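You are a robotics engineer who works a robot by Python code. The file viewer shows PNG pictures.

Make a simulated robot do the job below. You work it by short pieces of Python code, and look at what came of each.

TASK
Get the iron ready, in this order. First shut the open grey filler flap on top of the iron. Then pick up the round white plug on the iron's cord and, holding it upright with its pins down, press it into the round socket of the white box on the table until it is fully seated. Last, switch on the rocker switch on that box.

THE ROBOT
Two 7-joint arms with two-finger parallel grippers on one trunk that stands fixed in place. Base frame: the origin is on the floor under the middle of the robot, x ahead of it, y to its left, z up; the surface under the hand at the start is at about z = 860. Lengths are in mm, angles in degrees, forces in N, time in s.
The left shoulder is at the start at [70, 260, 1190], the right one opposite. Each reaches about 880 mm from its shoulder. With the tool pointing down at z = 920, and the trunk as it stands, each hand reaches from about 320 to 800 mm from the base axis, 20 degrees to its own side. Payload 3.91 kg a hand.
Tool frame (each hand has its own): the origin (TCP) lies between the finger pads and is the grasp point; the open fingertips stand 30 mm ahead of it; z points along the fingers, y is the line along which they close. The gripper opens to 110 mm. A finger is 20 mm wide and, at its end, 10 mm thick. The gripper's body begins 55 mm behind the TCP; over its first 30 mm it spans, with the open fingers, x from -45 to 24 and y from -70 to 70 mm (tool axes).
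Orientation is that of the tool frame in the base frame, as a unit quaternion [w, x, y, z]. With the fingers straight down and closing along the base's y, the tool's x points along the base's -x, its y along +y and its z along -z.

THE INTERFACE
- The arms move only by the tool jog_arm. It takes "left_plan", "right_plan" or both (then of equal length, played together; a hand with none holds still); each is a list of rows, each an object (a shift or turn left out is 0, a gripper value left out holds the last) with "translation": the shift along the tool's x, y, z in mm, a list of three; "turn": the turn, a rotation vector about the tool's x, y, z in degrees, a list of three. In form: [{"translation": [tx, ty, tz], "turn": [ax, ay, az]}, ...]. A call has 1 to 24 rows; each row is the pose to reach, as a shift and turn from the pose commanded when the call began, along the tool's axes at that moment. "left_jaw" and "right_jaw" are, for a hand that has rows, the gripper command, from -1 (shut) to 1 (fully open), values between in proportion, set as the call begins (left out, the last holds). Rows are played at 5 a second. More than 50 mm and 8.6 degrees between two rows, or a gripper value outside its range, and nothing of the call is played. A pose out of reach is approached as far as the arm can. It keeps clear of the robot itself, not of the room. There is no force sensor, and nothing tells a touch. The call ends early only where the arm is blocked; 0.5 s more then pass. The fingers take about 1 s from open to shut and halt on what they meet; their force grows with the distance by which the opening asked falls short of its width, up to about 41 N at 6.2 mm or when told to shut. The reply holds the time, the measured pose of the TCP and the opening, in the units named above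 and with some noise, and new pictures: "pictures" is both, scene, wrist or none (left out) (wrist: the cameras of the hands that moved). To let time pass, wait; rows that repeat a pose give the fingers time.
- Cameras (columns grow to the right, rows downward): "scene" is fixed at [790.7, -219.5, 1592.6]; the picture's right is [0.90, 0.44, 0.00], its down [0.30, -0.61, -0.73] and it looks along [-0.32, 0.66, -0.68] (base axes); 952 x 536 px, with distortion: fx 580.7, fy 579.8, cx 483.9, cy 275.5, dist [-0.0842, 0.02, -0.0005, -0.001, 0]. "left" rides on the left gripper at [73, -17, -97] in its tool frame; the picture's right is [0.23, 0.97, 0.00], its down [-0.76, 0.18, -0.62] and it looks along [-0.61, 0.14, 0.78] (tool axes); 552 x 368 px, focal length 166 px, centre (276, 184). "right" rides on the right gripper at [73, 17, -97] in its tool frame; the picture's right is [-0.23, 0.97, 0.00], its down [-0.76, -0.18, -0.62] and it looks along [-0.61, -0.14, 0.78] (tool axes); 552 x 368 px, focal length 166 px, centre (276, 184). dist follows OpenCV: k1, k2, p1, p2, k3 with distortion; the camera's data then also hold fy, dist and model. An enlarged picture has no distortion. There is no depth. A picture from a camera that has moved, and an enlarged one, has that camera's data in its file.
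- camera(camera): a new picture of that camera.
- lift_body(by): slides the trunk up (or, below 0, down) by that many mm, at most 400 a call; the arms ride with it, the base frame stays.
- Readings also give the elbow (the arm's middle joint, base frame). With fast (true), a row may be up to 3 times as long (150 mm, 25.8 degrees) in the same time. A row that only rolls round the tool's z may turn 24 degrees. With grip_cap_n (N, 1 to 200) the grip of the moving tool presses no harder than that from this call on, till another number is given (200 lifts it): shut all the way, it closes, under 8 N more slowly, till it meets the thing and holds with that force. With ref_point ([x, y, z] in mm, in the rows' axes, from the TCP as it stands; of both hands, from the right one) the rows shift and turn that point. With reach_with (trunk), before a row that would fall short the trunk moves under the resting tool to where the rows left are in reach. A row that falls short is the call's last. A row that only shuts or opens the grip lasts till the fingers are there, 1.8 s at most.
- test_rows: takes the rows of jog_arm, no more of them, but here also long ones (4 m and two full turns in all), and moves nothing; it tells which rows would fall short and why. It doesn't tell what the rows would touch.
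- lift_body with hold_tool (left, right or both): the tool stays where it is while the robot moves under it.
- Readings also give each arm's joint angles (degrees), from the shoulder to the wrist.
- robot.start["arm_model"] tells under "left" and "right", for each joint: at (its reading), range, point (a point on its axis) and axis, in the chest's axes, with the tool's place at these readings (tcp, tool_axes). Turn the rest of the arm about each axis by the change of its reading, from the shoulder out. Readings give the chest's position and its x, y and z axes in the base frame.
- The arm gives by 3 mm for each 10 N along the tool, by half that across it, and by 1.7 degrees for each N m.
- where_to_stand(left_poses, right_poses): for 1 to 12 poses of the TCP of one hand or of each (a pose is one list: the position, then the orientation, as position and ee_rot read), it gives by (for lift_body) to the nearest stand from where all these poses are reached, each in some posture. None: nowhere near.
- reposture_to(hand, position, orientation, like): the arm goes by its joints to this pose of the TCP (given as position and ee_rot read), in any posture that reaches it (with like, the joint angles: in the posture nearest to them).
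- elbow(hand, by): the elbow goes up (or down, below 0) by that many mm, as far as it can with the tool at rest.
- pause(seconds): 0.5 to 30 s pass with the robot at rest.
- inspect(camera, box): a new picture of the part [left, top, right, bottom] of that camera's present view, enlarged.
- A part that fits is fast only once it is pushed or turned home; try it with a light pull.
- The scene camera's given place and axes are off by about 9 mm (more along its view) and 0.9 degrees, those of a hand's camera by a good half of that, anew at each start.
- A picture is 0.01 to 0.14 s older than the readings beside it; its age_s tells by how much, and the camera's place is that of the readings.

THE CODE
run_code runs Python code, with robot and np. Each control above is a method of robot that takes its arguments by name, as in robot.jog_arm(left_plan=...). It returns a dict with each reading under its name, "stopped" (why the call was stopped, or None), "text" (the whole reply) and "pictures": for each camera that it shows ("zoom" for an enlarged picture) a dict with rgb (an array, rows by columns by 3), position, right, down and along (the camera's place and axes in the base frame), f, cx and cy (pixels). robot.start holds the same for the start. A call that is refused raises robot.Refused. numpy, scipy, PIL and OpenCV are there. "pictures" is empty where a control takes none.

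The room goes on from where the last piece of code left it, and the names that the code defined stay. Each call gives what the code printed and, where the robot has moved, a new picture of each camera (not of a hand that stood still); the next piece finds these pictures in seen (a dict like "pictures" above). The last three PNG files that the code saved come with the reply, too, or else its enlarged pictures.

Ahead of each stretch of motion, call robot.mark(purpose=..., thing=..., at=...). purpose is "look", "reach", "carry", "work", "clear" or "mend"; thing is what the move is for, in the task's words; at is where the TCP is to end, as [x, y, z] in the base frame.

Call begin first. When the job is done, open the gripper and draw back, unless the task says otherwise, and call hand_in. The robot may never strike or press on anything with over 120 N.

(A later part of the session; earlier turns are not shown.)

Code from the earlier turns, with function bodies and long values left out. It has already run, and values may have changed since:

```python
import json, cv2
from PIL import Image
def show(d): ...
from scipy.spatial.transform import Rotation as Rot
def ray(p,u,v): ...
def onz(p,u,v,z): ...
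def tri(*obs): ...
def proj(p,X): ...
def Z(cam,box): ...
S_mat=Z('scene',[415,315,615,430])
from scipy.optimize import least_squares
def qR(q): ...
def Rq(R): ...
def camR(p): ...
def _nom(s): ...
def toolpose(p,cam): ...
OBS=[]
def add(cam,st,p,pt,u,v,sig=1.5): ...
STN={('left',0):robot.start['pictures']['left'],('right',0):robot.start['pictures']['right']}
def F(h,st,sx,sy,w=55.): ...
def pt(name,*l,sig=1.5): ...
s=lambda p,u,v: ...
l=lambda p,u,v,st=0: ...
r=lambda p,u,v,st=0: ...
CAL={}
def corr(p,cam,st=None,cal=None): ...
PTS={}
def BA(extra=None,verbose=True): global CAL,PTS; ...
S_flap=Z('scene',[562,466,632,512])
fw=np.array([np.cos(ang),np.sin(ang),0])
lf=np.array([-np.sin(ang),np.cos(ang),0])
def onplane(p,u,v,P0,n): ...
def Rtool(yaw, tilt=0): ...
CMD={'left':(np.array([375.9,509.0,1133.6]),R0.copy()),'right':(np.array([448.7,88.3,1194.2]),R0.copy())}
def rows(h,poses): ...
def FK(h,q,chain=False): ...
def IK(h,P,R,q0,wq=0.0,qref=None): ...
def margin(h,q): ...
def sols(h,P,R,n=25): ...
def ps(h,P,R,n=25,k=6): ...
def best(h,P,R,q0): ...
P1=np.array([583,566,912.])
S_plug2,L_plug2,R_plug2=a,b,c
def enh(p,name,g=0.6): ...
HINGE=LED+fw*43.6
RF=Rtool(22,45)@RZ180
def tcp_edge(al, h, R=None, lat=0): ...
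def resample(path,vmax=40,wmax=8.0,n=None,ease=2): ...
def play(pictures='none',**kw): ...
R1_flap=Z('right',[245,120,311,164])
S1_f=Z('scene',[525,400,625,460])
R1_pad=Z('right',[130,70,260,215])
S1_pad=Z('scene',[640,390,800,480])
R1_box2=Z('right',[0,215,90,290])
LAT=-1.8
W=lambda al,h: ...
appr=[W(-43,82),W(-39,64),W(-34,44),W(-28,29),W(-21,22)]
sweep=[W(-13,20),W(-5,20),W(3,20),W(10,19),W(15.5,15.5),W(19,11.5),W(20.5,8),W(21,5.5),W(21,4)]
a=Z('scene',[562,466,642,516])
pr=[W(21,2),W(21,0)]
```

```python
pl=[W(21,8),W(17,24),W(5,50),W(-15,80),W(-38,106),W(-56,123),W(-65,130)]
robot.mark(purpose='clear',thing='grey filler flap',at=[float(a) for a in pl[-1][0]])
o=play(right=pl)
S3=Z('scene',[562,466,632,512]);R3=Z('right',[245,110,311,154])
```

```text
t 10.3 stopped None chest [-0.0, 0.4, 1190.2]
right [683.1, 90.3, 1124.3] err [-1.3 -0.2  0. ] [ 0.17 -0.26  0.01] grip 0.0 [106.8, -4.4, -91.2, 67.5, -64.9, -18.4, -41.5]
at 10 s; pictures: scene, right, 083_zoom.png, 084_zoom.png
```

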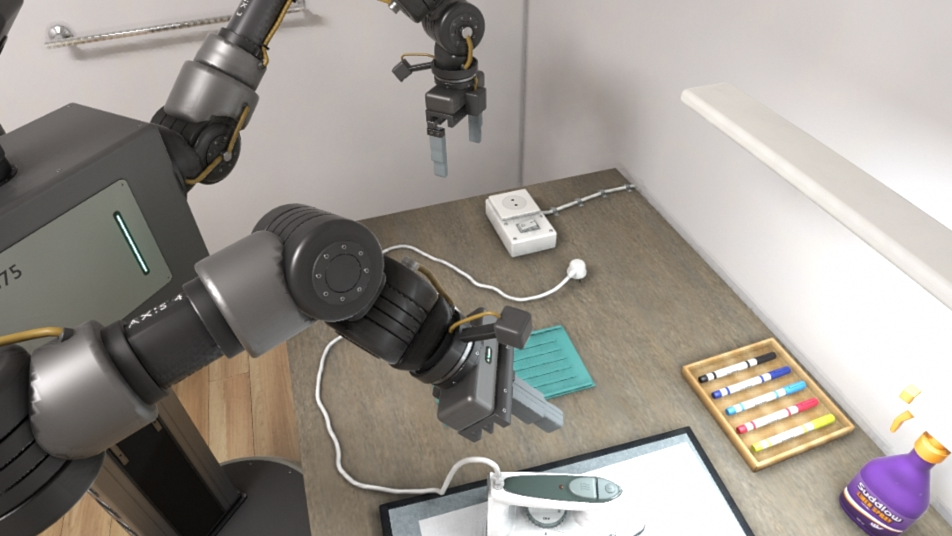

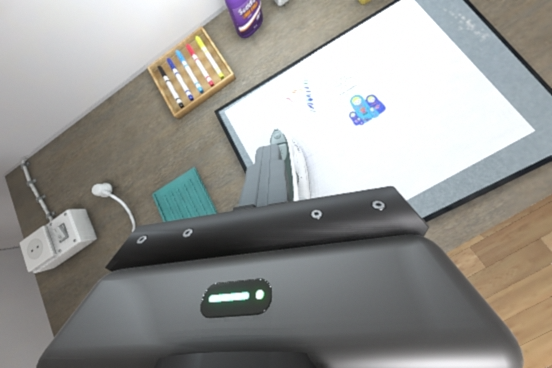

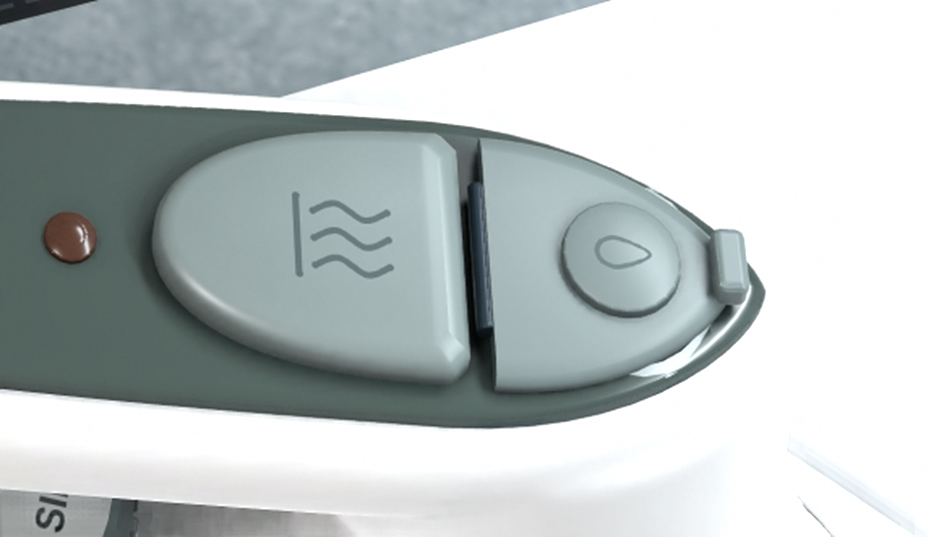

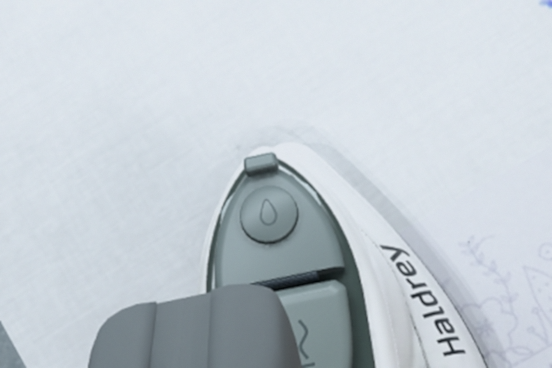

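```python
STN[('right',2)]=seen['right']
S3c=corr(S3,'scene');R3c=corr(R3,'right')
for n,a_,b_ in [('tab',(730,262),(261,160)),('drop',(622,252),(268,212)),('rearN',(496,387),(343,267)),('btnN',(453,365),(338,287))]:
    X,e=tri((S3c,*a_),(R3c,*b_));X=X-HINGE;print(n,round(X@fw,1),round(X@lf,1),round(X[2],1),e)
S0=corr(robot.start['pictures']['scene'],'scene')
A_=onz(S0,617,168,859);B_=onz(S0,860,430,859);d=(B_-A_)/np.linalg.norm(B_-A_);nw=np.array([-d[1],d[0],0]);print(A_,B_,nw)
X=onplane(S0,724,83,A_,nw);Y=onz(S0,684,91,X[2]);print('shelf',X,Y,(Y-A_)@nw,'plug to wall',(P1-A_)@nw)
PG=np.array([583.0,566.3,0]);YG=-99.5
pre=(PG+[0,0,990],Rtool(YG))
path=[CMD['left'],(np.array([470,540,1095.]),Rtool(-42)),(np.array([555,562,1035.]),Rtool(-82)),pre]
pl=resample(path,wmax=8,vmax=35);print(len(pl))
print(robot.test_rows(left_plan=rows('left',pl+[(PG+[0,0,912],Rtool(YG))]))['text'])
```

```text
tab 25.0 -1.9 6.2 [0.1, 0.1]
drop 13.9 -1.5 6.0 [0.1, 0.1]
rearN 0.5 -14.8 1.7 [0.1, 0.1]
btnN -3.7 -13.0 2.6 [0.1, 0.1]
[541.29168455 986.43593229 859.        ] [1085.72499947  433.98219573  859.        ] [0.7122581  0.70191766 0.        ]
shelf [ 741.39689727  783.38283204 1194.02304708] [ 685.91993485  719.75791564 1194.02304708] -84.17336822067134 plug to wall -265.40432181107366
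15
every row is in reach
at 10 s; pictures: scene
```

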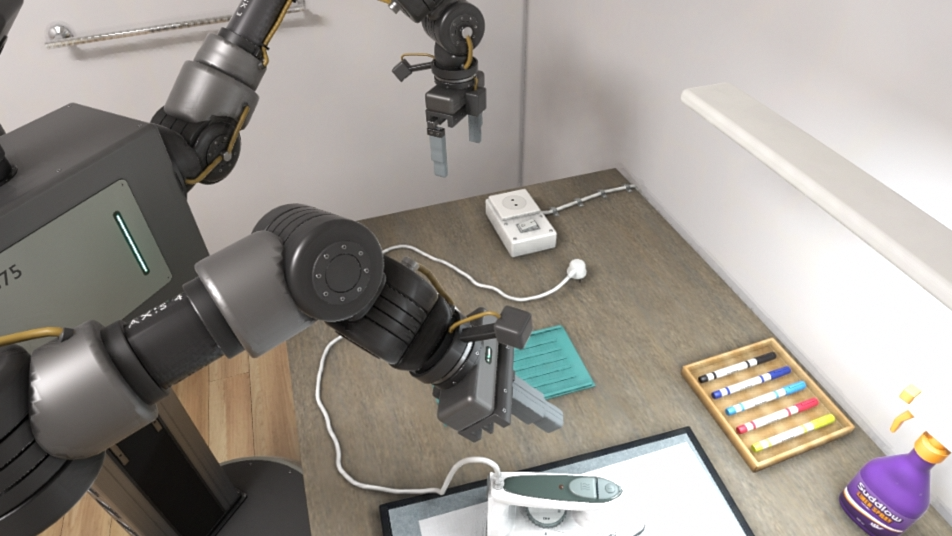

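```python
robot.mark(purpose='reach',thing='round white plug',at=[583.0,566.3,913.0])
o=play(left=pl,left_jaw=0.1)
```

```text
t 13.9 stopped None chest [0.4, 0.4, 1190.2]
left [583.3, 565.9, 990.3] err [ 0.3 -0.4  0.3] [-0.31  0.19 -0.16] grip 60.9 [-56.5, 145.2, 7.1, 66.8, -37.2, 47.0, 25.0]
at 14 s; pictures: scene, left
```

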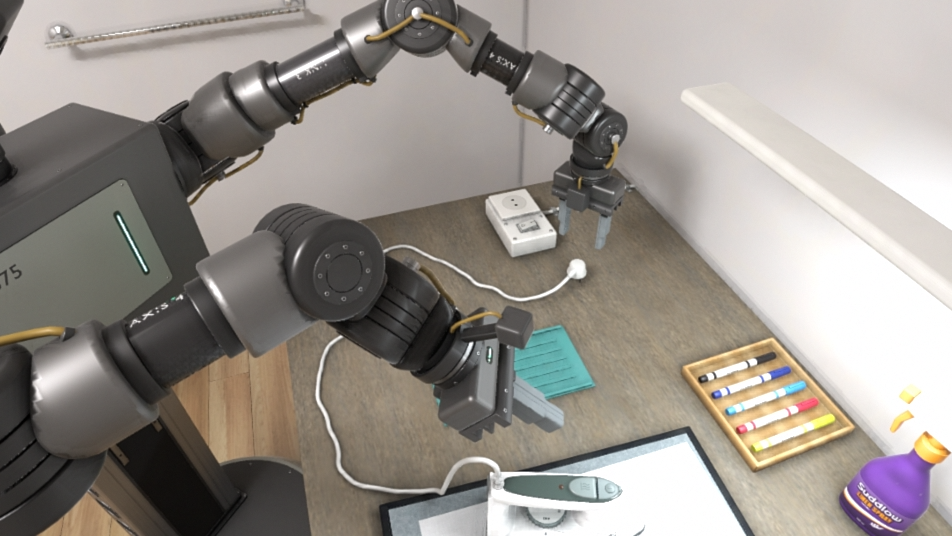

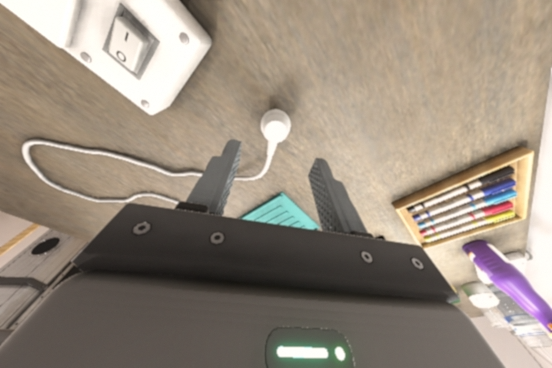

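```python
STN[('left',1)]=seen['left']
L1_plug=Z('left',[237,102,315,154]);L1_box=Z('left',[55,0,225,118]);S4_f=Z('scene',[540,200,640,290])
```

```text
at 14 s; pictures: 090_zoom.png, 091_zoom.png, 092_zoom.png
```

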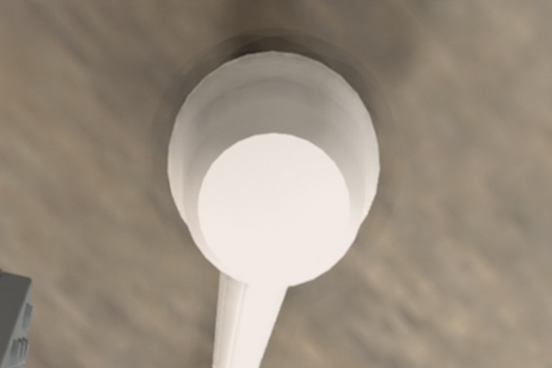

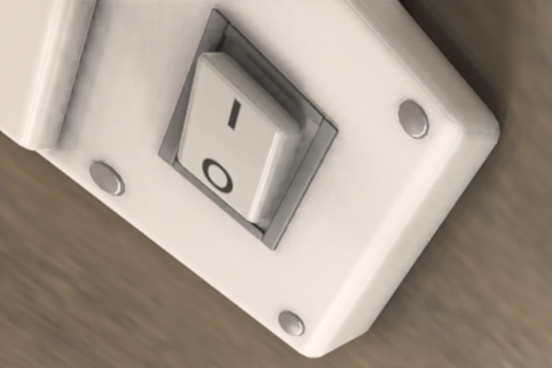

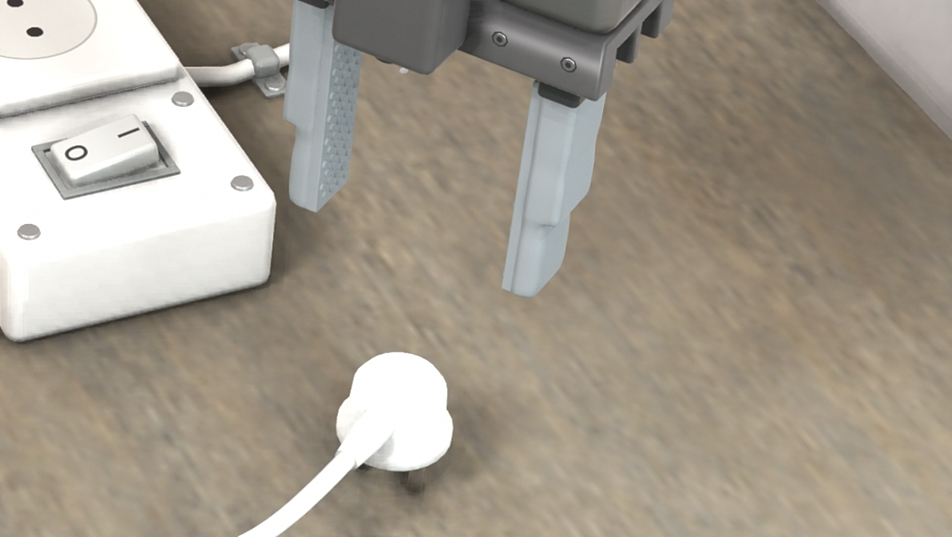

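```python
L1_f=Z('left',[215,130,335,210]);R2_box=Z('right',[10,200,100,280]);enh(L1_plug,'a.png',3)
Image.fromarray(L1_f['rgb']).save('b.png');Image.fromarray(R2_box['rgb']).save('c.png')
```

```text
at 14 s; pictures: a.png, b.png, c.png
```

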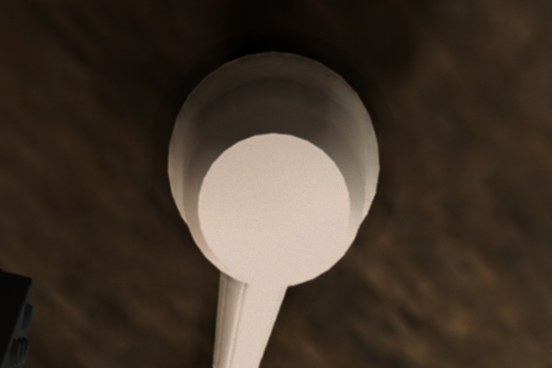

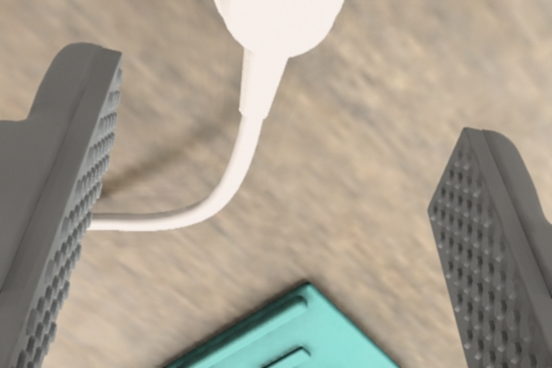

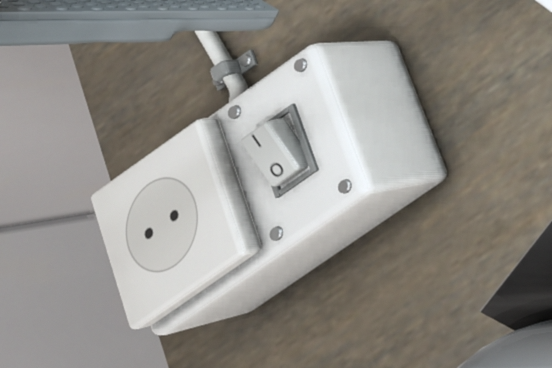

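```python
pt('s1',l(L1_box,106,178,1),r(R2_box,276,233,2));pt('s4',l(L1_box,291,323,1),r(R2_box,345,186,2));pt('s3',l(L1_box,413,119,1),r(R2_box,301,65,2));pt('s2',r(R2_box,235,112,2))
pt('O',l(L1_box,217,176,1),r(R2_box,276.5,169.5,2));pt('I',l(L1_box,234,114,1),r(R2_box,257,140,2))
pt('hF',r(R2_box,149,233.5,2),sig=1);pt('hN',r(R2_box,174.5,215.5,2),sig=1)
pt('mB',l(L1_f,308,282,1),sig=2)
pt('drop',s(S3,622,252),r(R3,268,212,2),sig=2.5);pt('tab2',s(S3,730,262),r(R3,261,160,2),sig=2.5)
w=30.3
add('left',1,L1_f,F('left',1,1,-1,w),122,52,2.5);add('left',1,L1_f,F('left',1,1,1,w),464,127,2.5);add('left',1,L1_f,F('left',1,-1,1,w),428,210,2.5)
add('scene',0,S4_f,F('left',1,-1,-1,w),317,211,2.5);add('scene',0,S4_f,F('left',1,1,-1,w),346,183,2.5);add('scene',0,S4_f,F('left',1,-1,1,w),503,289,2.5)
OBS[:]=[o_ for o_ in OBS if o_[5]!='ptop']
pt('ptop',l(L_plug2,259,239),l(L1_plug,274,210,1),r(R_plug2,355,210),sig=3)
pt('prel',l(L1_f,252,116,1),sig=3)
BA()
```

```text
cost 24.285163248268375 fg [-0.29  0.85  0.21]
scene [ -5.5   -2.04 -10.79   0.63  -0.48   0.56]
left [-1.9  -0.89  5.   -0.37  0.33 -0.16]
right [ 4.63  5.15 -3.45  0.03  0.51 -0.42]
('left', 0) [ 0.15 -0.02  0.1   0.02 -0.04  0.  ]
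('right', 0) [-0.03 -0.4  -0.3  -0.    0.07 -0.01]
('right', 1) [-0.21  0.43  0.49 -0.02  0.07 -0.01]
('right', 2) [-0.03 -0.01 -0.05 -0.03 -0.01  0.04]
('left', 1) [ 0.18  0.04 -0.27  0.01 -0.02  0.  ]
I [461.6 637.5 909.3] [0.7 0.7 1. ]
O [448.4 624.2 905.8] [0.7 0.7 1. ]
bc [449.7 573.5 863.5] [1.  3.2 3.4]
btnN [757.4 107.9 969. ] [0.8 1.2 2.4]
c1 [476.4 746.7 860.8] [0.9 1.6 1.4]
c2 [513.1 801.  861.8] [1.  1.9 1.8]
c3 [549.5 855.6 862.4] [1.1 2.1 1.9]
cloth [558.2  30.8 873. ] [0.6 0.7 1.2]
cloth2 [845.7 293.3 875.5] [0.9 2.2 3.1]
drop [770.1 125.3 973. ] [0.7 1.  2. ]
hF [396.1 691.7 908.8] [0.8 1.  1.1]
hN [409.6 677.9 908.9] [0.7 1.  1.1]
hingeN [761.9 107.8 969.7] [0.8 1.2 2.4]
itip [784.  130.9 966.3] [0.7 0.9 1.7]
led [716.8 104.8 967.3] [0.8 0.9 1.4]
mA [424.  276.6 861.5] [0.7 0.7 1.2]
mB [602.1 442.4 861.7] [0.7 0.8 1.2]
mC [693.1 345.8 860.5] [ 1.7 10.8 13.9]
mD [514.7 178.6 861.3] [0.7 0.7 1.2]
pad [515.2  26.7 872.6] [0.6 0.7 1.2]
pad2 [842.4 309.7 872.2] [0.9 2.4 3.2]
prel [577.4 532.2 894. ] [0.8 0.9 1.3]
ptop [582.5 566.1 901.9] [0.6 0.7 1.1]
rimfront [778.4 128.  968.8] [0.8 1.3 2.5]
s1 [412.8 621.2 900. ] [0.7 0.7 1. ]
s2 [466.6 674.8 900. ] [0.8 1.2 1.2]
s3 [501.9 639.6 899.8] [0.6 0.7 1. ]
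s4 [448.2 585.8 899.8] [0.6 0.7 1. ]
tab [754.9 118.9 996.7] [0.7 0.9 1.7]
tab2 [780.5 129.  973.2] [0.7 1.  2. ]
  bad right 1 mB [ 2.3 -4.3]
at 14 s; pictures: none, as the robot has not moved
```

```python
from scipy.ndimage import map_coordinates,gaussian_filter
def projN(p,X):
    r=np.atleast_2d(X)-p['position'];d=r@p['along']
    return np.stack([p['f']*(r@p['right'])/d+p['cx'],p['f']*(r@p['down'])/d+p['cy']],1)
def circ(c,r,a,R=np.eye(3)): a=np.radians(a);return np.array(c)+r*np.stack([np.cos(a),np.sin(a),0*a],1)@R.T
def edges(p,c,r,angs,rng_=8,sign=-1,R=np.eye(3),sm=1.2):
    g=gaussian_filter(p['rgb'].astype(float).mean(2),sm);U=projN(p,circ(c,r,angs,R));T=projN(p,circ(c,r,angs+.5,R))-U
    N=np.stack([T[:,1],-T[:,0]],1);N/=np.linalg.norm(N,axis=1)[:,None];C0=projN(p,c)[0];N*=np.sign(((U-C0)*N).sum(1))[:,None]
    out=[];t=np.arange(-rng_,rng_+.01,.25)
    for u,n in zip(U,N):
        q=u+t[:,None]*n;v=map_coordinates(g,[q[:,1],q[:,0]],order=1);dv=np.gradient(v);dv=np.abs(dv) if sign==0 else dv*sign
        out.append(q[np.argmax(dv)])
    return np.array(out)
def fitcirc(views,c,r,fixr=False,fixz=False):
    def f(x):
        out=[]
        for p,E in views:
            X=np.array([onz(p,u,v,c[2] if fixz else x[2]) for u,v in E]);out.append(np.linalg.norm(X[:,:2]-x[:2],axis=1)-(r if fixr else x[3]))
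        return np.concatenate(out+[1e-4*(x-[*c,r])])
    S=least_squares(f,[*c,r],loss='soft_l1',f_scale=.2);return S.x.round(2),np.abs(S.fun).mean().round(2)
def draw(p,items,name):
    im=p['rgb'].copy()
    for U,col in items:
        for u,v in U: cv2.circle(im,(int(round(u*4)),int(round(v*4))),5,col,-1,cv2.LINE_AA,2)
    Image.fromarray(im).save(name)
A=corr(L1_plug,'left',1);B=corr(L_plug2,'left',0);C=corr(R_plug2,'right',0);D=corr(S_plug2,'scene')
ct=PTS['ptop']
eA=edges(A,ct,13,np.arange(-20,200,10.));eB=edges(B,ct,13,np.arange(0,360,15.));eC=edges(C,ct,13,np.arange(-10,170,10.),sign=0);eD=edges(D,ct,13,np.arange(60,170,10.))
print('top',fitcirc([(A,eA),(B,eB),(C,eC),(D,eD)],ct,13),fitcirc([(A,eA)],ct,13,fixz=True))
cf=np.array([582.5,566.1,880.])
fA=edges(A,cf,17.6,np.arange(0,170,10.),sign=0);fB=edges(B,cf,17.6,np.arange(130,250,10.));fD=edges(D,cf,17.6,np.arange(-100,0,8.),rng_=14)
print('flange',fitcirc([(A,fA),(B,fB),(D,fD)],cf,17.6))
for z in (879,880,881): print(fitcirc([(A,fA)],[582.5,566,z],17.6,fixz=True))
al=np.arange(0,360,6.)
for p,E,n in ((A,np.vstack([eA,fA]),'a.png'),(B,np.vstack([eB,fB]),'b.png'),(D,np.vstack([eD,fD]),'c.png')):
    draw(p,[(projN(p,circ(ct,13,al)),(0,0,255)),(projN(p,circ(cf,17.6,al)),(0,200,0)),(E,(255,0,0))],n)
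```

```text
top (array([582.61, 565.85, 901.69,  12.28]), np.float64(0.39)) (array([582.95, 565.19, 901.86,  12.82]), np.float64(0.33))
flange (array([582.6 , 566.07, 878.98,  17.8 ]), np.float64(0.11))
(array([582.64, 565.62, 879.  ,  18.09]), np.float64(0.06))
(array([582.61, 565.97, 880.  ,  18.  ]), np.float64(0.05))
(array([582.59, 566.33, 881.  ,  17.92]), np.float64(0.05))
at 14 s; pictures: a.png, b.png, c.png
```

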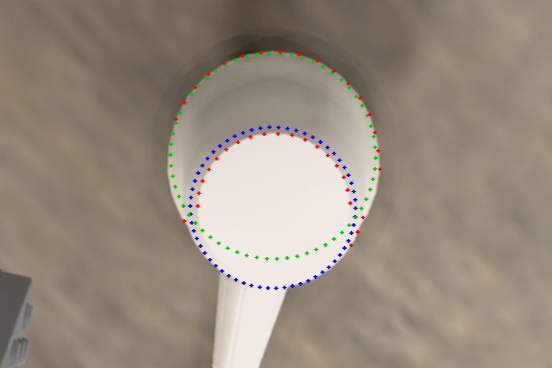

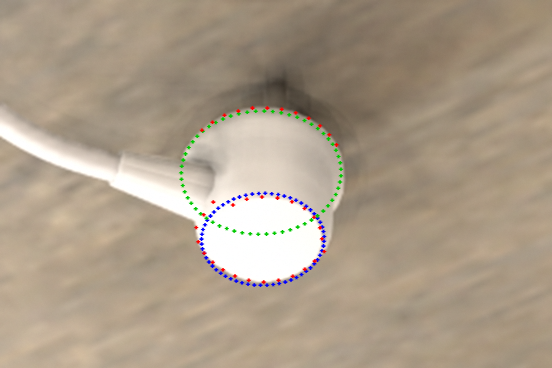

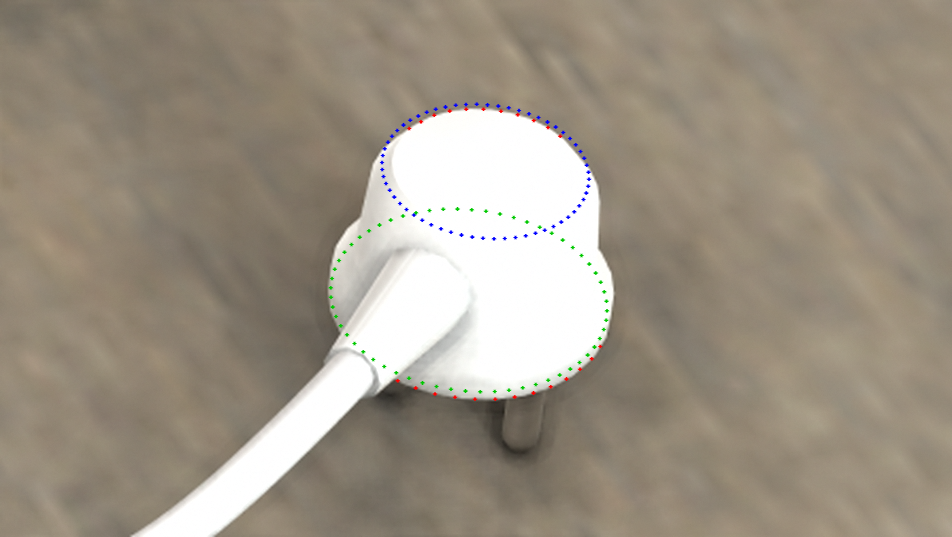

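```python
tp,Rt=toolpose(STN[('left',1)],'left');print(tp+CAL[('left',1)][:3]-CMD['left'][0],Rot.from_matrix(Rt@CMD['left'][1].T).as_rotvec(degrees=True))
YG=-99.0;G=np.array([582.6,565.9,914.0])
pl=resample([CMD['left'],(G+[0,0,35],Rtool(YG)),(G,Rtool(YG))],vmax=22)
robot.mark(purpose='reach',thing='round white plug',at=[float(a) for a in G])
o=play(left=pl,pictures='wrist')
Lg0=o['pictures']['left'];print(toolpose(Lg0,'left')[0]-G)
Lg0z=Z('left',[215,130,335,210]);Sg0=Z('scene',[545,235,615,290])
```

```text
[ 1.36390114 -1.10234286  0.31855726] [-0.30673132  0.20976983 -0.2119409 ]
t 15.5 stopped None chest [0.3, 0.6, 1190.3]
left [583.9, 566.4, 914.0] err [1.3 0.5 0. ] [-0.01 -0.16 -0.17] grip 60.9 [-65.3, 143.1, 10.8, 65.9, -33.0, 40.6, 27.8]
[ 0.26291135  0.25973551 -0.27299584]
at 16 s; pictures: scene, left, 096_zoom.png, 097_zoom.png
```

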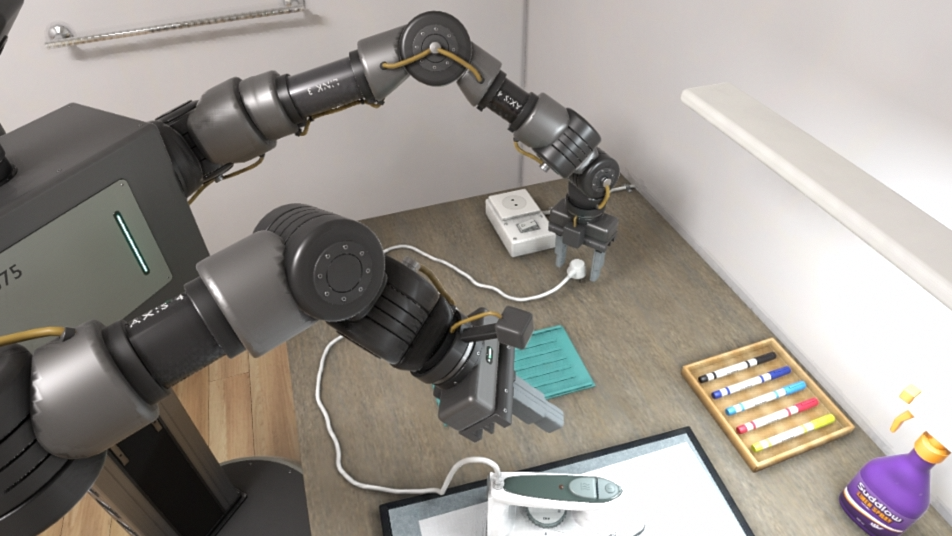

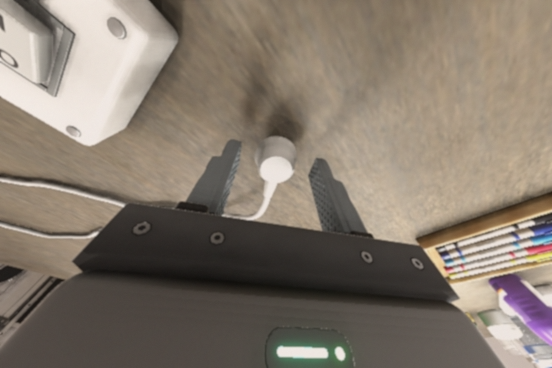

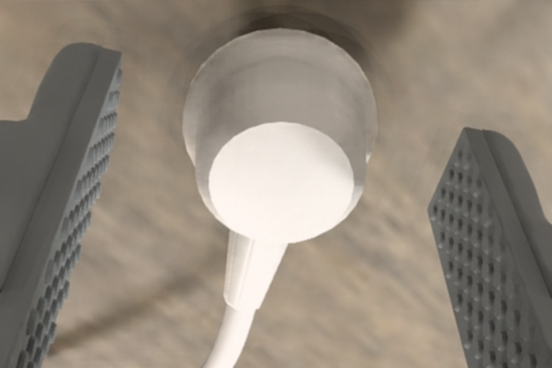

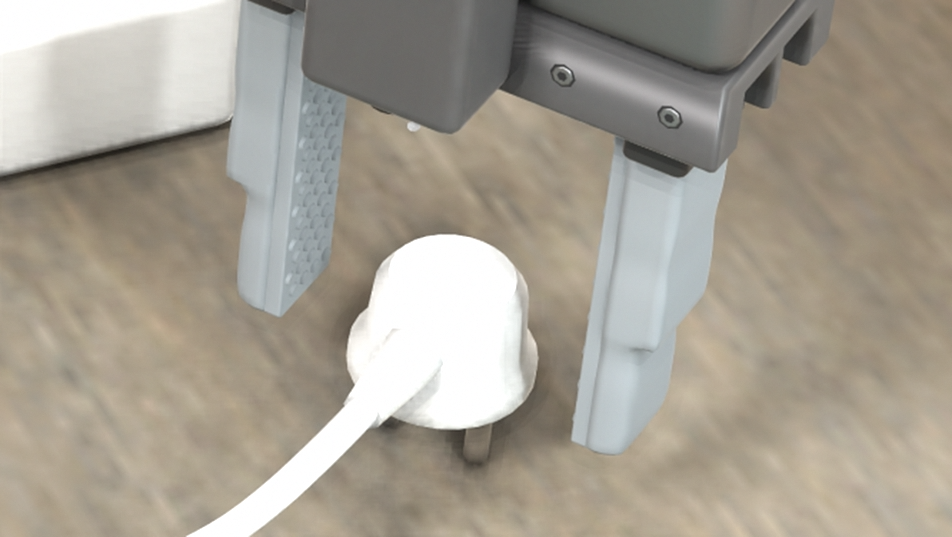

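```python
STN[('left',2)]=Lg0
o=play(left=[CMD['left']],left_jaw=-1,pictures='wrist')
Lg1=o['pictures']['left'];Lg1z=Z('left',[215,130,335,210]);Sg1=Z('scene',[545,235,615,290])
```

```text
t 17.1 stopped None chest [0.2, 0.4, 1190.3]
left [583.7, 566.5, 914.1] err [1.1 0.6 0.1] [-0.1  -0.24 -0.17] grip 31.8 [-65.3, 143.1, 10.8, 65.8, -32.9, 40.6, 27.8]
at 17 s; pictures: scene, left, 100_zoom.png, 101_zoom.png
```

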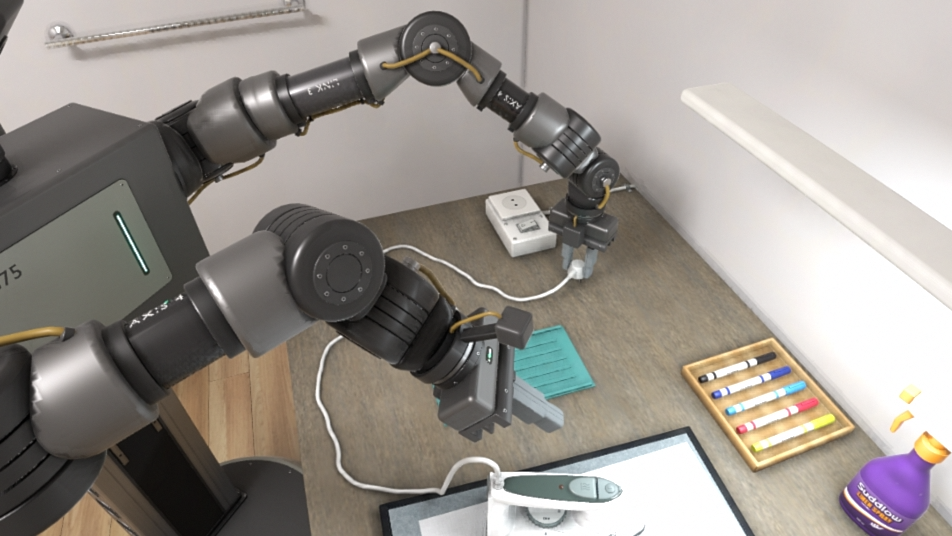

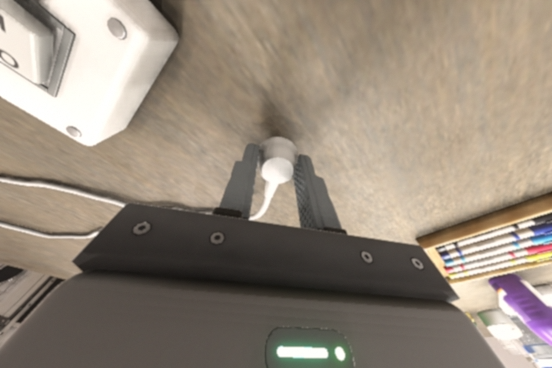

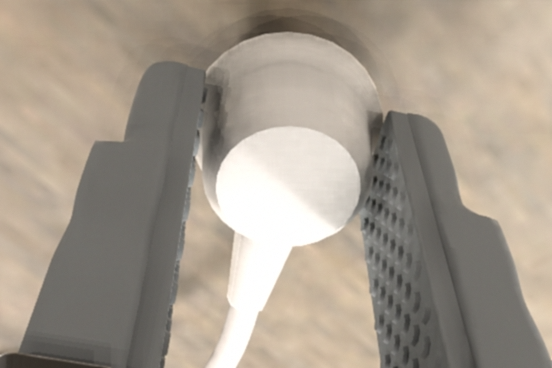

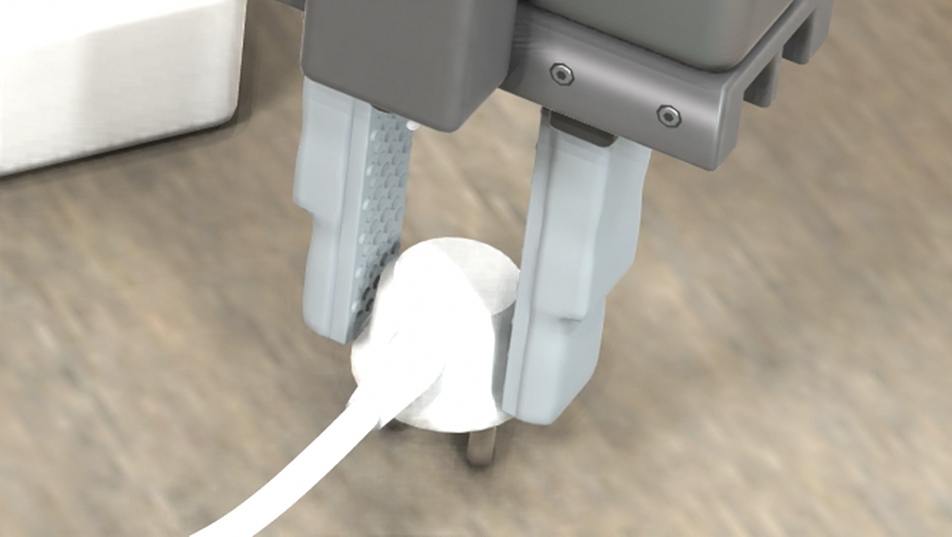

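```python
SOCK=(PTS['hF']+PTS['hN'])/2;print(SOCK)
H1=np.array([SOCK[0],SOCK[1],1000.])
path=[CMD['left'],(G+[0,0,25],Rtool(YG)),(G+[-14,0,68],Rtool(-102)),(np.array([510,580,1008.]),Rtool(-113)),(np.array([440,632,1012.]),Rtool(-127)),(H1,Rtool(-135))]
pl=resample(path,vmax=28);print(len(pl))
print(robot.test_rows(left_plan=rows('left',pl+[(H1-[0,0,65],Rtool(-135))]))['text'])
robot.mark(purpose='carry',thing='round white plug',at=[float(SOCK[0]),float(SOCK[1]),944.0])
o=play(left=pl)
```

```text
[402.83895222 684.8151527  908.8710545 ]
13
every row is in reach
t 20.8 stopped None chest [0.2, 0.2, 1190.3]
left [402.6, 683.8, 1000.7] err [-0.2 -1.   0.7] [0.11 0.04 0.18] grip 31.8 [-29.3, 130.3, -18.9, 86.1, -36.4, 37.4, -25.2]
at 21 s; pictures: scene, left
```

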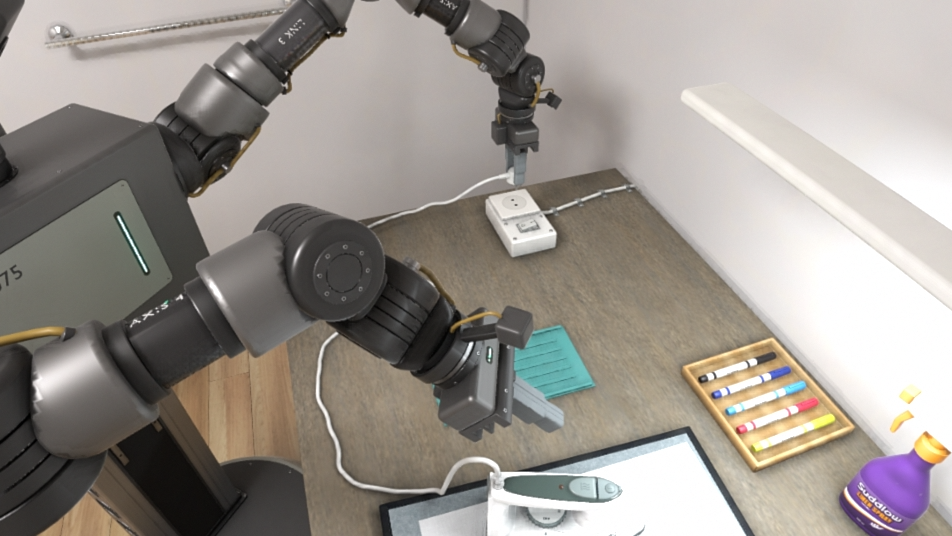

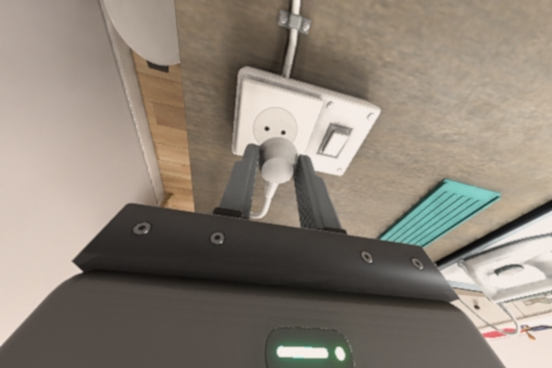

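```python
STN[('left',3)]=seen['left']
L3=Z('left',[225,100,333,205]);L3b=Z('left',[235,95,385,195]);S5=Z('scene',[475,150,565,220])
```

```text
at 21 s; pictures: 106_zoom.png, 107_zoom.png, 108_zoom.png
```

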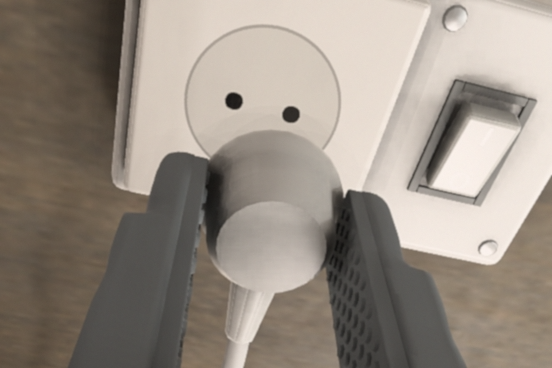

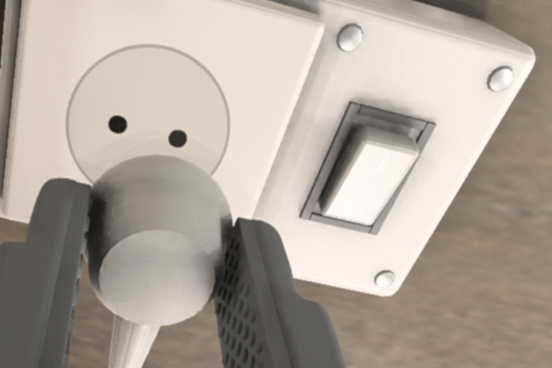

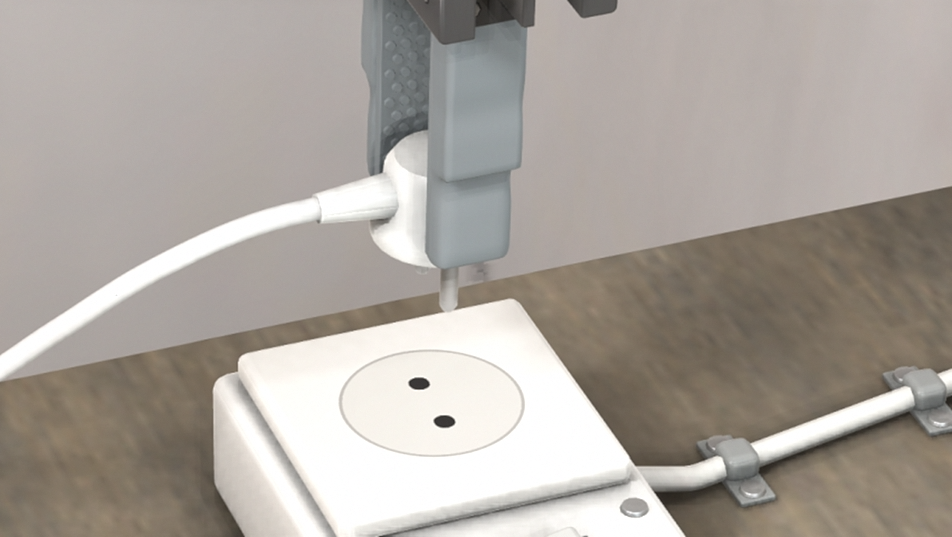

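```python
L3z=Z('left',[215,130,335,210]);R5=Z('right',[0,215,80,285]);S5b=Z('scene',[494,160,540,212])
```

```text
at 21 s; pictures: 109_zoom.png, 110_zoom.png, 111_zoom.png
```

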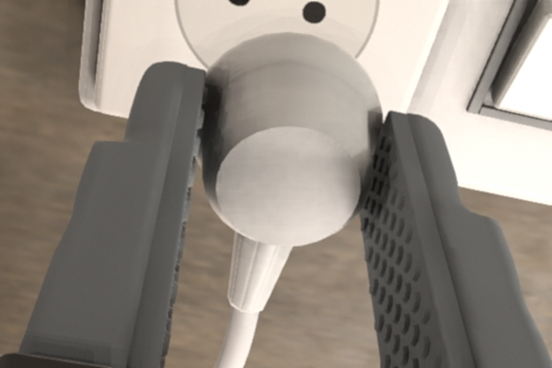

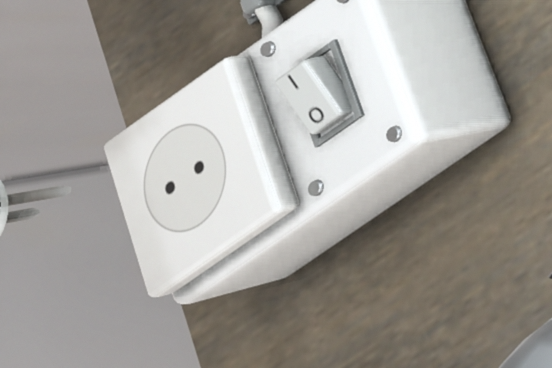

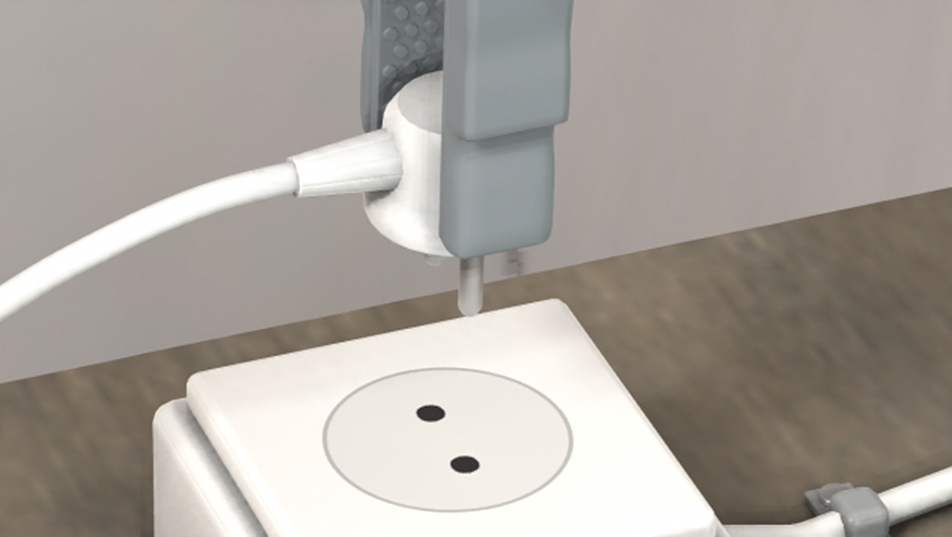

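```python
def blob(p,u,v,r=16):
    g=p['rgb'].astype(float).mean(2);u0,v0=int(u),int(v);w=g[v0-r:v0+r+1,u0-r:u0+r+1];bg=np.percentile(w,80);lo=w.min()
    m=np.clip((bg*0.8+lo*0.2-w)/(0.6*(bg-lo)),0,1);yy,xx=np.mgrid[-r:r+1,-r:r+1];return u0+(m*xx).sum()/m.sum(),v0+(m*yy).sum()/m.sum()
hF3,hN3=blob(L3,234,101),blob(L3,291,114);print(hF3,hN3,blob(S5b,430,413,22),blob(S5b,465,464,22))
pt('hF',l(L3,*hF3,3),s(S5b,*blob(S5b,430,413,22)),sig=1);pt('hN',l(L3,*hN3,3),s(S5b,*blob(S5b,465,464,22)),sig=1)
pt('s2',l(L3b,350,38,3));pt('s3',l(L3b,501,78,3));pt('s4',l(L3b,385,279,3))
pt('pinN',s(S5b,470,311),r(R5,68,191,2),sig=2.5);pt('pinF',s(S5b,434,260),r(R5,36,211.5,2),sig=2.5)
pt('ptop',l(Lg0z,281,181,2),sig=3)
BA(verbose=False);print({k:v.round(2) for k,v in CAL.items()})
for n in ('hF','hN','pinF','pinN','I','O','s3'): print(n,PTS[n].round(2))
def truepose(st):
    t,R=toolpose(STN[st],st[0]);e=CAL[st];return t+e[:3],Rot.from_rotvec(np.radians(e[3:])).as_matrix()@R
t3,R3_=truepose(('left',3));print('tcp',t3.round(2),(t3-CMD['left'][0]).round(2),Rot.from_matrix(R3_@CMD['left'][1].T).as_rotvec(degrees=True).round(2))
for n in ('hF','hN','pinF','pinN'): print(n,'in tool',(R3_.T@(PTS[n]-t3)).round(2))
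A=corr(L3z,'left',3)
cf=t3+R3_@[0,0,34.7];ct=t3+R3_@[0,0,12]
fA=edges(A,cf,18,np.arange(-15,95,6.),sign=0,rng_=7);tA=edges(A,ct,12.2,np.arange(-20,120,8.),sign=-1,rng_=7)
cF,e=fitcirc([(A,fA)],cf,18,fixz=True);print('flange',R3_.T@(cF[:2].tolist()+[cf[2]]-t3),cF[3],e)
cT,e=fitcirc([(A,tA)],ct,12.2,fixz=True);print('top',R3_.T@(cT[:2].tolist()+[ct[2]]-t3),cT[3],e)
for u,v in ((228,298),(263,309),(245,304)): print('relief',(R3_.T@(onz(A,u,v,t3[2]-20)-t3)).round(2))
draw(A,[(projN(A,circ(ct,12.2,al)),(0,0,255)),(projN(A,circ(cf,18,al)),(0,200,0)),(np.vstack([fA,tA]),(255,0,0))],'a.png')
```

```text
(np.float64(233.4773462513803), np.float64(100.55259332012673)) (np.float64(290.5512669551787), np.float64(114.11149511415594)) (np.float64(430.2869827249097), np.float64(412.9217291958994)) (np.float64(464.426249773465), np.float64(464.10783361794483))
{'scene': array([ -5.38,  -2.09, -10.97,   0.62,  -0.48,   0.57]), 'left': array([-1.93, -0.68,  5.07, -0.32,  0.34, -0.16]), 'right': array([ 4.63,  5.18, -3.31,  0.05,  0.51, -0.43]), ('left', 0): array([ 0.15,  0.12,  0.03,  0.02, -0.01,  0.01]), ('right', 0): array([-0.06, -0.35, -0.38, -0.01,  0.08, -0.01]), ('right', 1): array([-0.15,  0.4 ,  0.45, -0.02,  0.07, -0.01]), ('right', 2): array([-0.05, -0.01, -0.06, -0.03, -0.01,  0.03]), ('left', 1): array([ 0.16,  0.37, -0.61,  0.05, -0.03, -0.  ]), ('left', 2): array([ 0.4 , -0.49,  0.35, -0.04, -0.02,  0.01]), ('left', 3): array([-0.38, -0.02,  0.13, -0.  ,  0.04, -0.01])}
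hF [396.04 691.94 908.35]
hN [409.47 678.45 908.32]
pinF [396.99 689.79 946.49]
pinN [410.46 676.42 946.36]
I [461.48 637.93 908.77]
O [448.25 624.64 905.33]
s3 [501.8  640.02 899.28]
tcp [ 404.05  682.89 1000.12] [ 1.21 -1.93  0.12] [0.06 0.13 0.08]
hF in tool [  0.83 -11.84  91.8 ]
hN in tool [ 0.77  7.19 91.79]
pinF in tool [-5.000e-02 -9.740e+00  5.365e+01]
pinN in tool [-1.000e-02  9.230e+00  5.374e+01]
flange [ 0.37567155 -0.26446294 34.70031406] 17.68 0.05
top [ 0.8862429  -0.48169406 12.00039415] 11.49 0.22
relief [-32.87  -4.08  20.04]
relief [-34.18   3.36  20.02]
relief [-33.68  -0.45  20.03]
at 21 s; pictures: a.png
```

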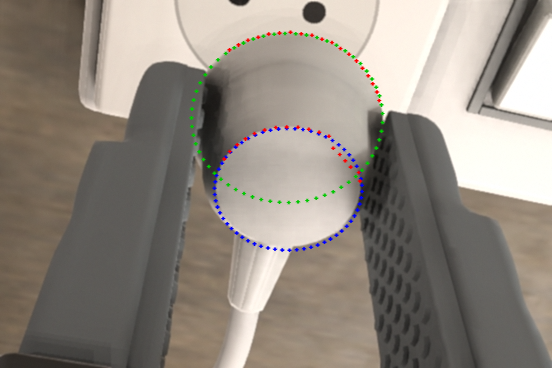

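```python
SOCK=(PTS['hF']+PTS['hN'])/2
H2=np.array([SOCK[0]-0.3,SOCK[1]+0.5,SOCK[2]+54+3]);RS=Rtool(-135)
pl=resample([CMD['left'],(H2,RS)],vmax=12)
o=play(left=pl,pictures='wrist')
STN[('left',4)]=o['pictures']['left'];print(toolpose(STN[('left',4)],'left')[0]-H2)
S6=Z('scene',[494,175,540,220]);R6=Z('right',[0,225,60,275]);L4=Z('left',[215,100,365,200])
```

```text
t 22.9 stopped None chest [0.3, 0.1, 1190.3]
left [402.1, 686.4, 965.6] err [-0.4  0.7  0.3] [0.11 0.04 0.18] grip 31.8 [-33.2, 127.7, -17.3, 85.9, -34.7, 34.1, -24.7]
[ 0.08083067 -0.58311561  1.4256001 ]
at 23 s; pictures: scene, left, 113_zoom.png, 114_zoom.png, 115_zoom.png
```

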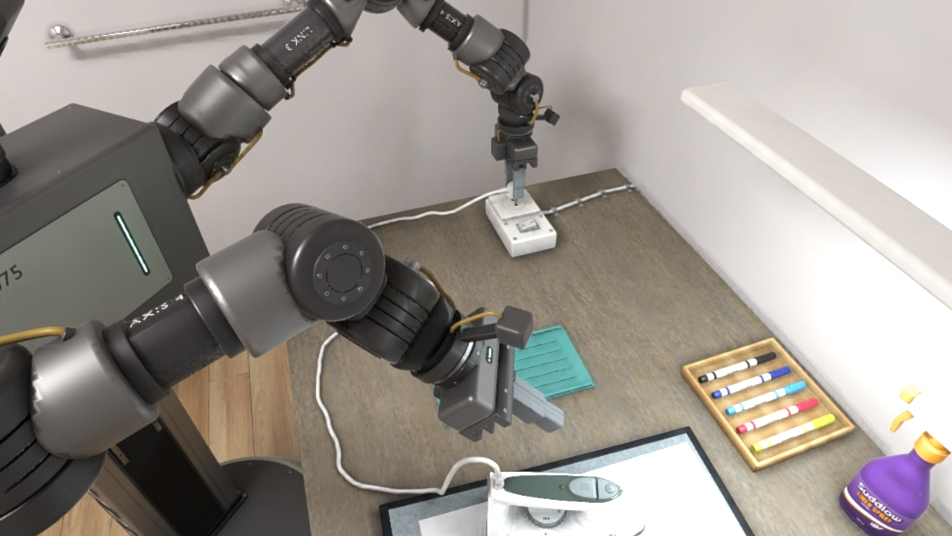

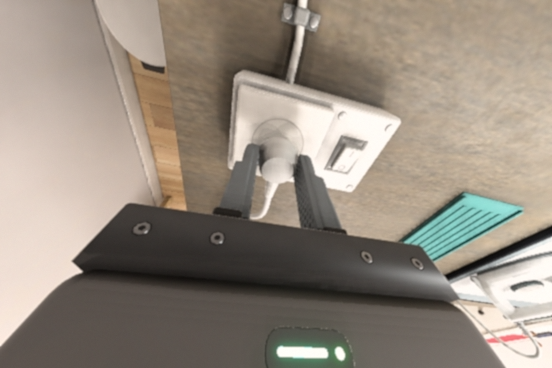

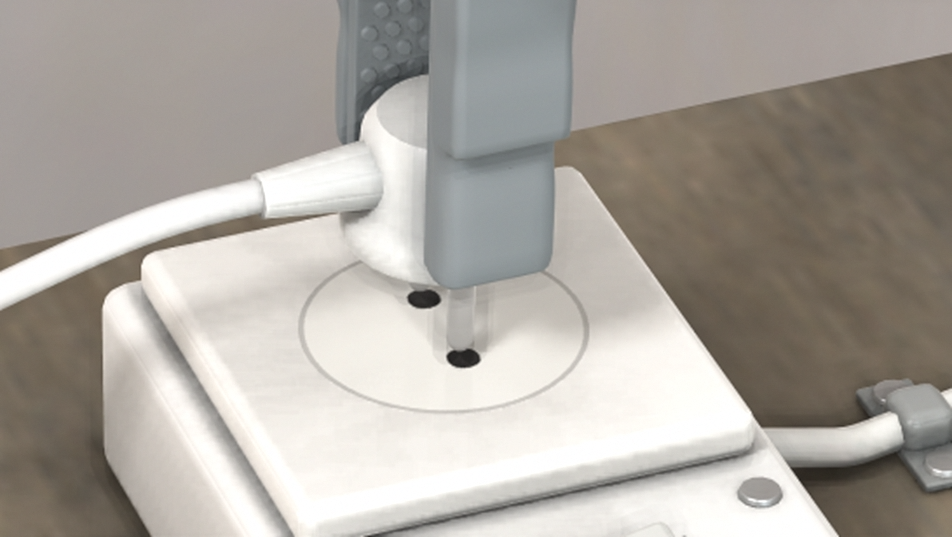

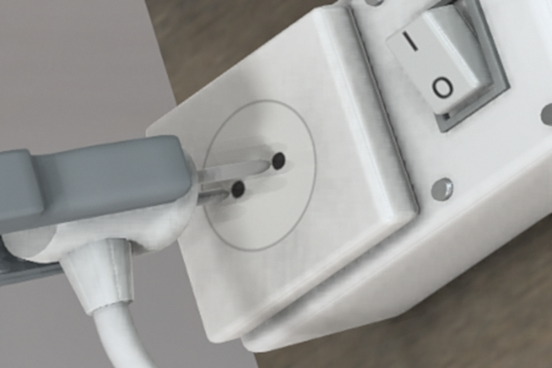

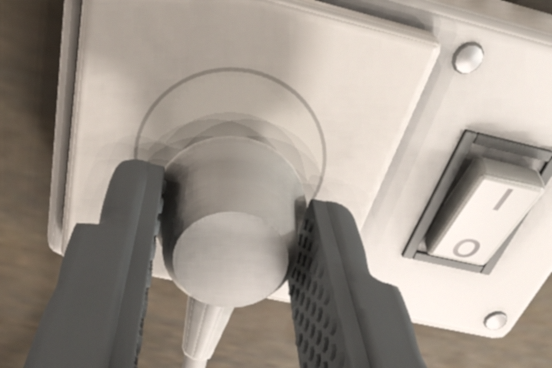

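```python
def ringfit(p,c,r,angs,rg=8):
    g=gaussian_filter(p['rgb'].astype(float).mean(2),1.0);U=projN(p,circ(c,r,angs));C0=projN(p,c)[0];N=U-C0;N/=np.linalg.norm(N,axis=1)[:,None]
    out=[];t=np.arange(-rg,rg+.01,.2)
    for u,n in zip(U,N):
        q=u+t[:,None]*n;v=map_coordinates(g,[q[:,1],q[:,0]],order=1);out.append(q[np.argmin(v)])
    return np.array(out)
A3=corr(L3,'left',3);E=ringfit(A3,SOCK,21.5,np.arange(-50,140,6.),rg=12);c3,e=fitcirc([(A3,E)],SOCK,21.5,fixz=True);print('ring st3',c3,e,SOCK)
pt('s2',l(L4,468,58,4));pt('s4',l(L4,495,321,4));pt('O',l(L4,466,247,4));pt('I',l(L4,503,199,4))
BA(verbose=False);SOCK=(PTS['hF']+PTS['hN'])/2
A4=corr(L4,'left',4);E=ringfit(A4,SOCK,c3[3],np.arange(-35,125,5.),rg=10);c4,e=fitcirc([(A4,E)],SOCK,c3[3],fixz=True);print('ring st4',c4,e,SOCK)
t4,R4=truepose(('left',4));print(t4,'ring in tool',R4.T@(np.array([c4[0],c4[1],SOCK[2]])-t4),'holes',R4.T@(SOCK-t4))
pinN=t4+R4@[0,9.25,53.7];print('pinN proj',projN(corr(S6,'scene'),pinN),projN(corr(R6,'right',2),pinN),'hole',projN(corr(S6,'scene'),PTS['hN']),projN(corr(R6,'right',2),PTS['hN']))
print(tri((corr(S6,'scene'),460,346),(corr(R6,'right',2),268,164)),tri((corr(S6,'scene'),463,358),(corr(R6,'right',2),279,160)),pinN)
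```

```text
ring st3 [402.82 685.18 908.33  24.69] 0.04 [402.75767265 685.19490727 908.33226355]
ring st4 [402.65 685.24 908.46  24.96] 0.03 [402.87530177 685.12358522 908.45601579]
[402.36329537 685.15123256 966.5228003 ] ring in tool [ 0.31954136  0.23075957 58.06622242] holes [ 0.39620078  0.47249583 58.06577435]
pinN proj [[460.09957962 335.65534092]] [[257.95252889 166.14456308]] hole [[462.97401633 358.32364571]] [[279.29507055 160.57375701]]
(array([408.9, 678.7, 910.6]), [0.0, 0.0]) (array([409.7, 678.5, 908.5]), [0.1, 0.1]) [408.8184487  678.64310921 912.80848353]
at 23 s; pictures: none, as the robot has not moved
```

```python
H3=H2+[0.55,-0.05,0]
pl=[(np.array([H3[0],H3[1],z]),RS) for z in (963.5,961,958,954,950,946,943,940.5)]
robot.mark(purpose='work',thing='round white plug',at=[float(H3[0]),float(H3[1]),943.4])
o=play(left=pl,pictures='wrist');print(toolpose(o['pictures']['left'],'left')[0])
S7=Z('scene',[494,175,540,220]);R7=Z('right',[0,225,60,275]);L7=Z('left',[215,100,365,200])
```

```text
t 24.8 stopped None chest [-1.5, -0.8, 1189.6]
left [401.9, 686.2, 949.0] err [-1.1  0.6  8.5] [0.36 0.03 0.18] grip 31.7 [-36.3, 126.7, -15.7, 85.2, -33.6, 32.5, -24.3]
[401.87341282 685.10225689 949.33428409]
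at 25 s; pictures: scene, left, 118_zoom.png, 119_zoom.png, 120_zoom.png
```

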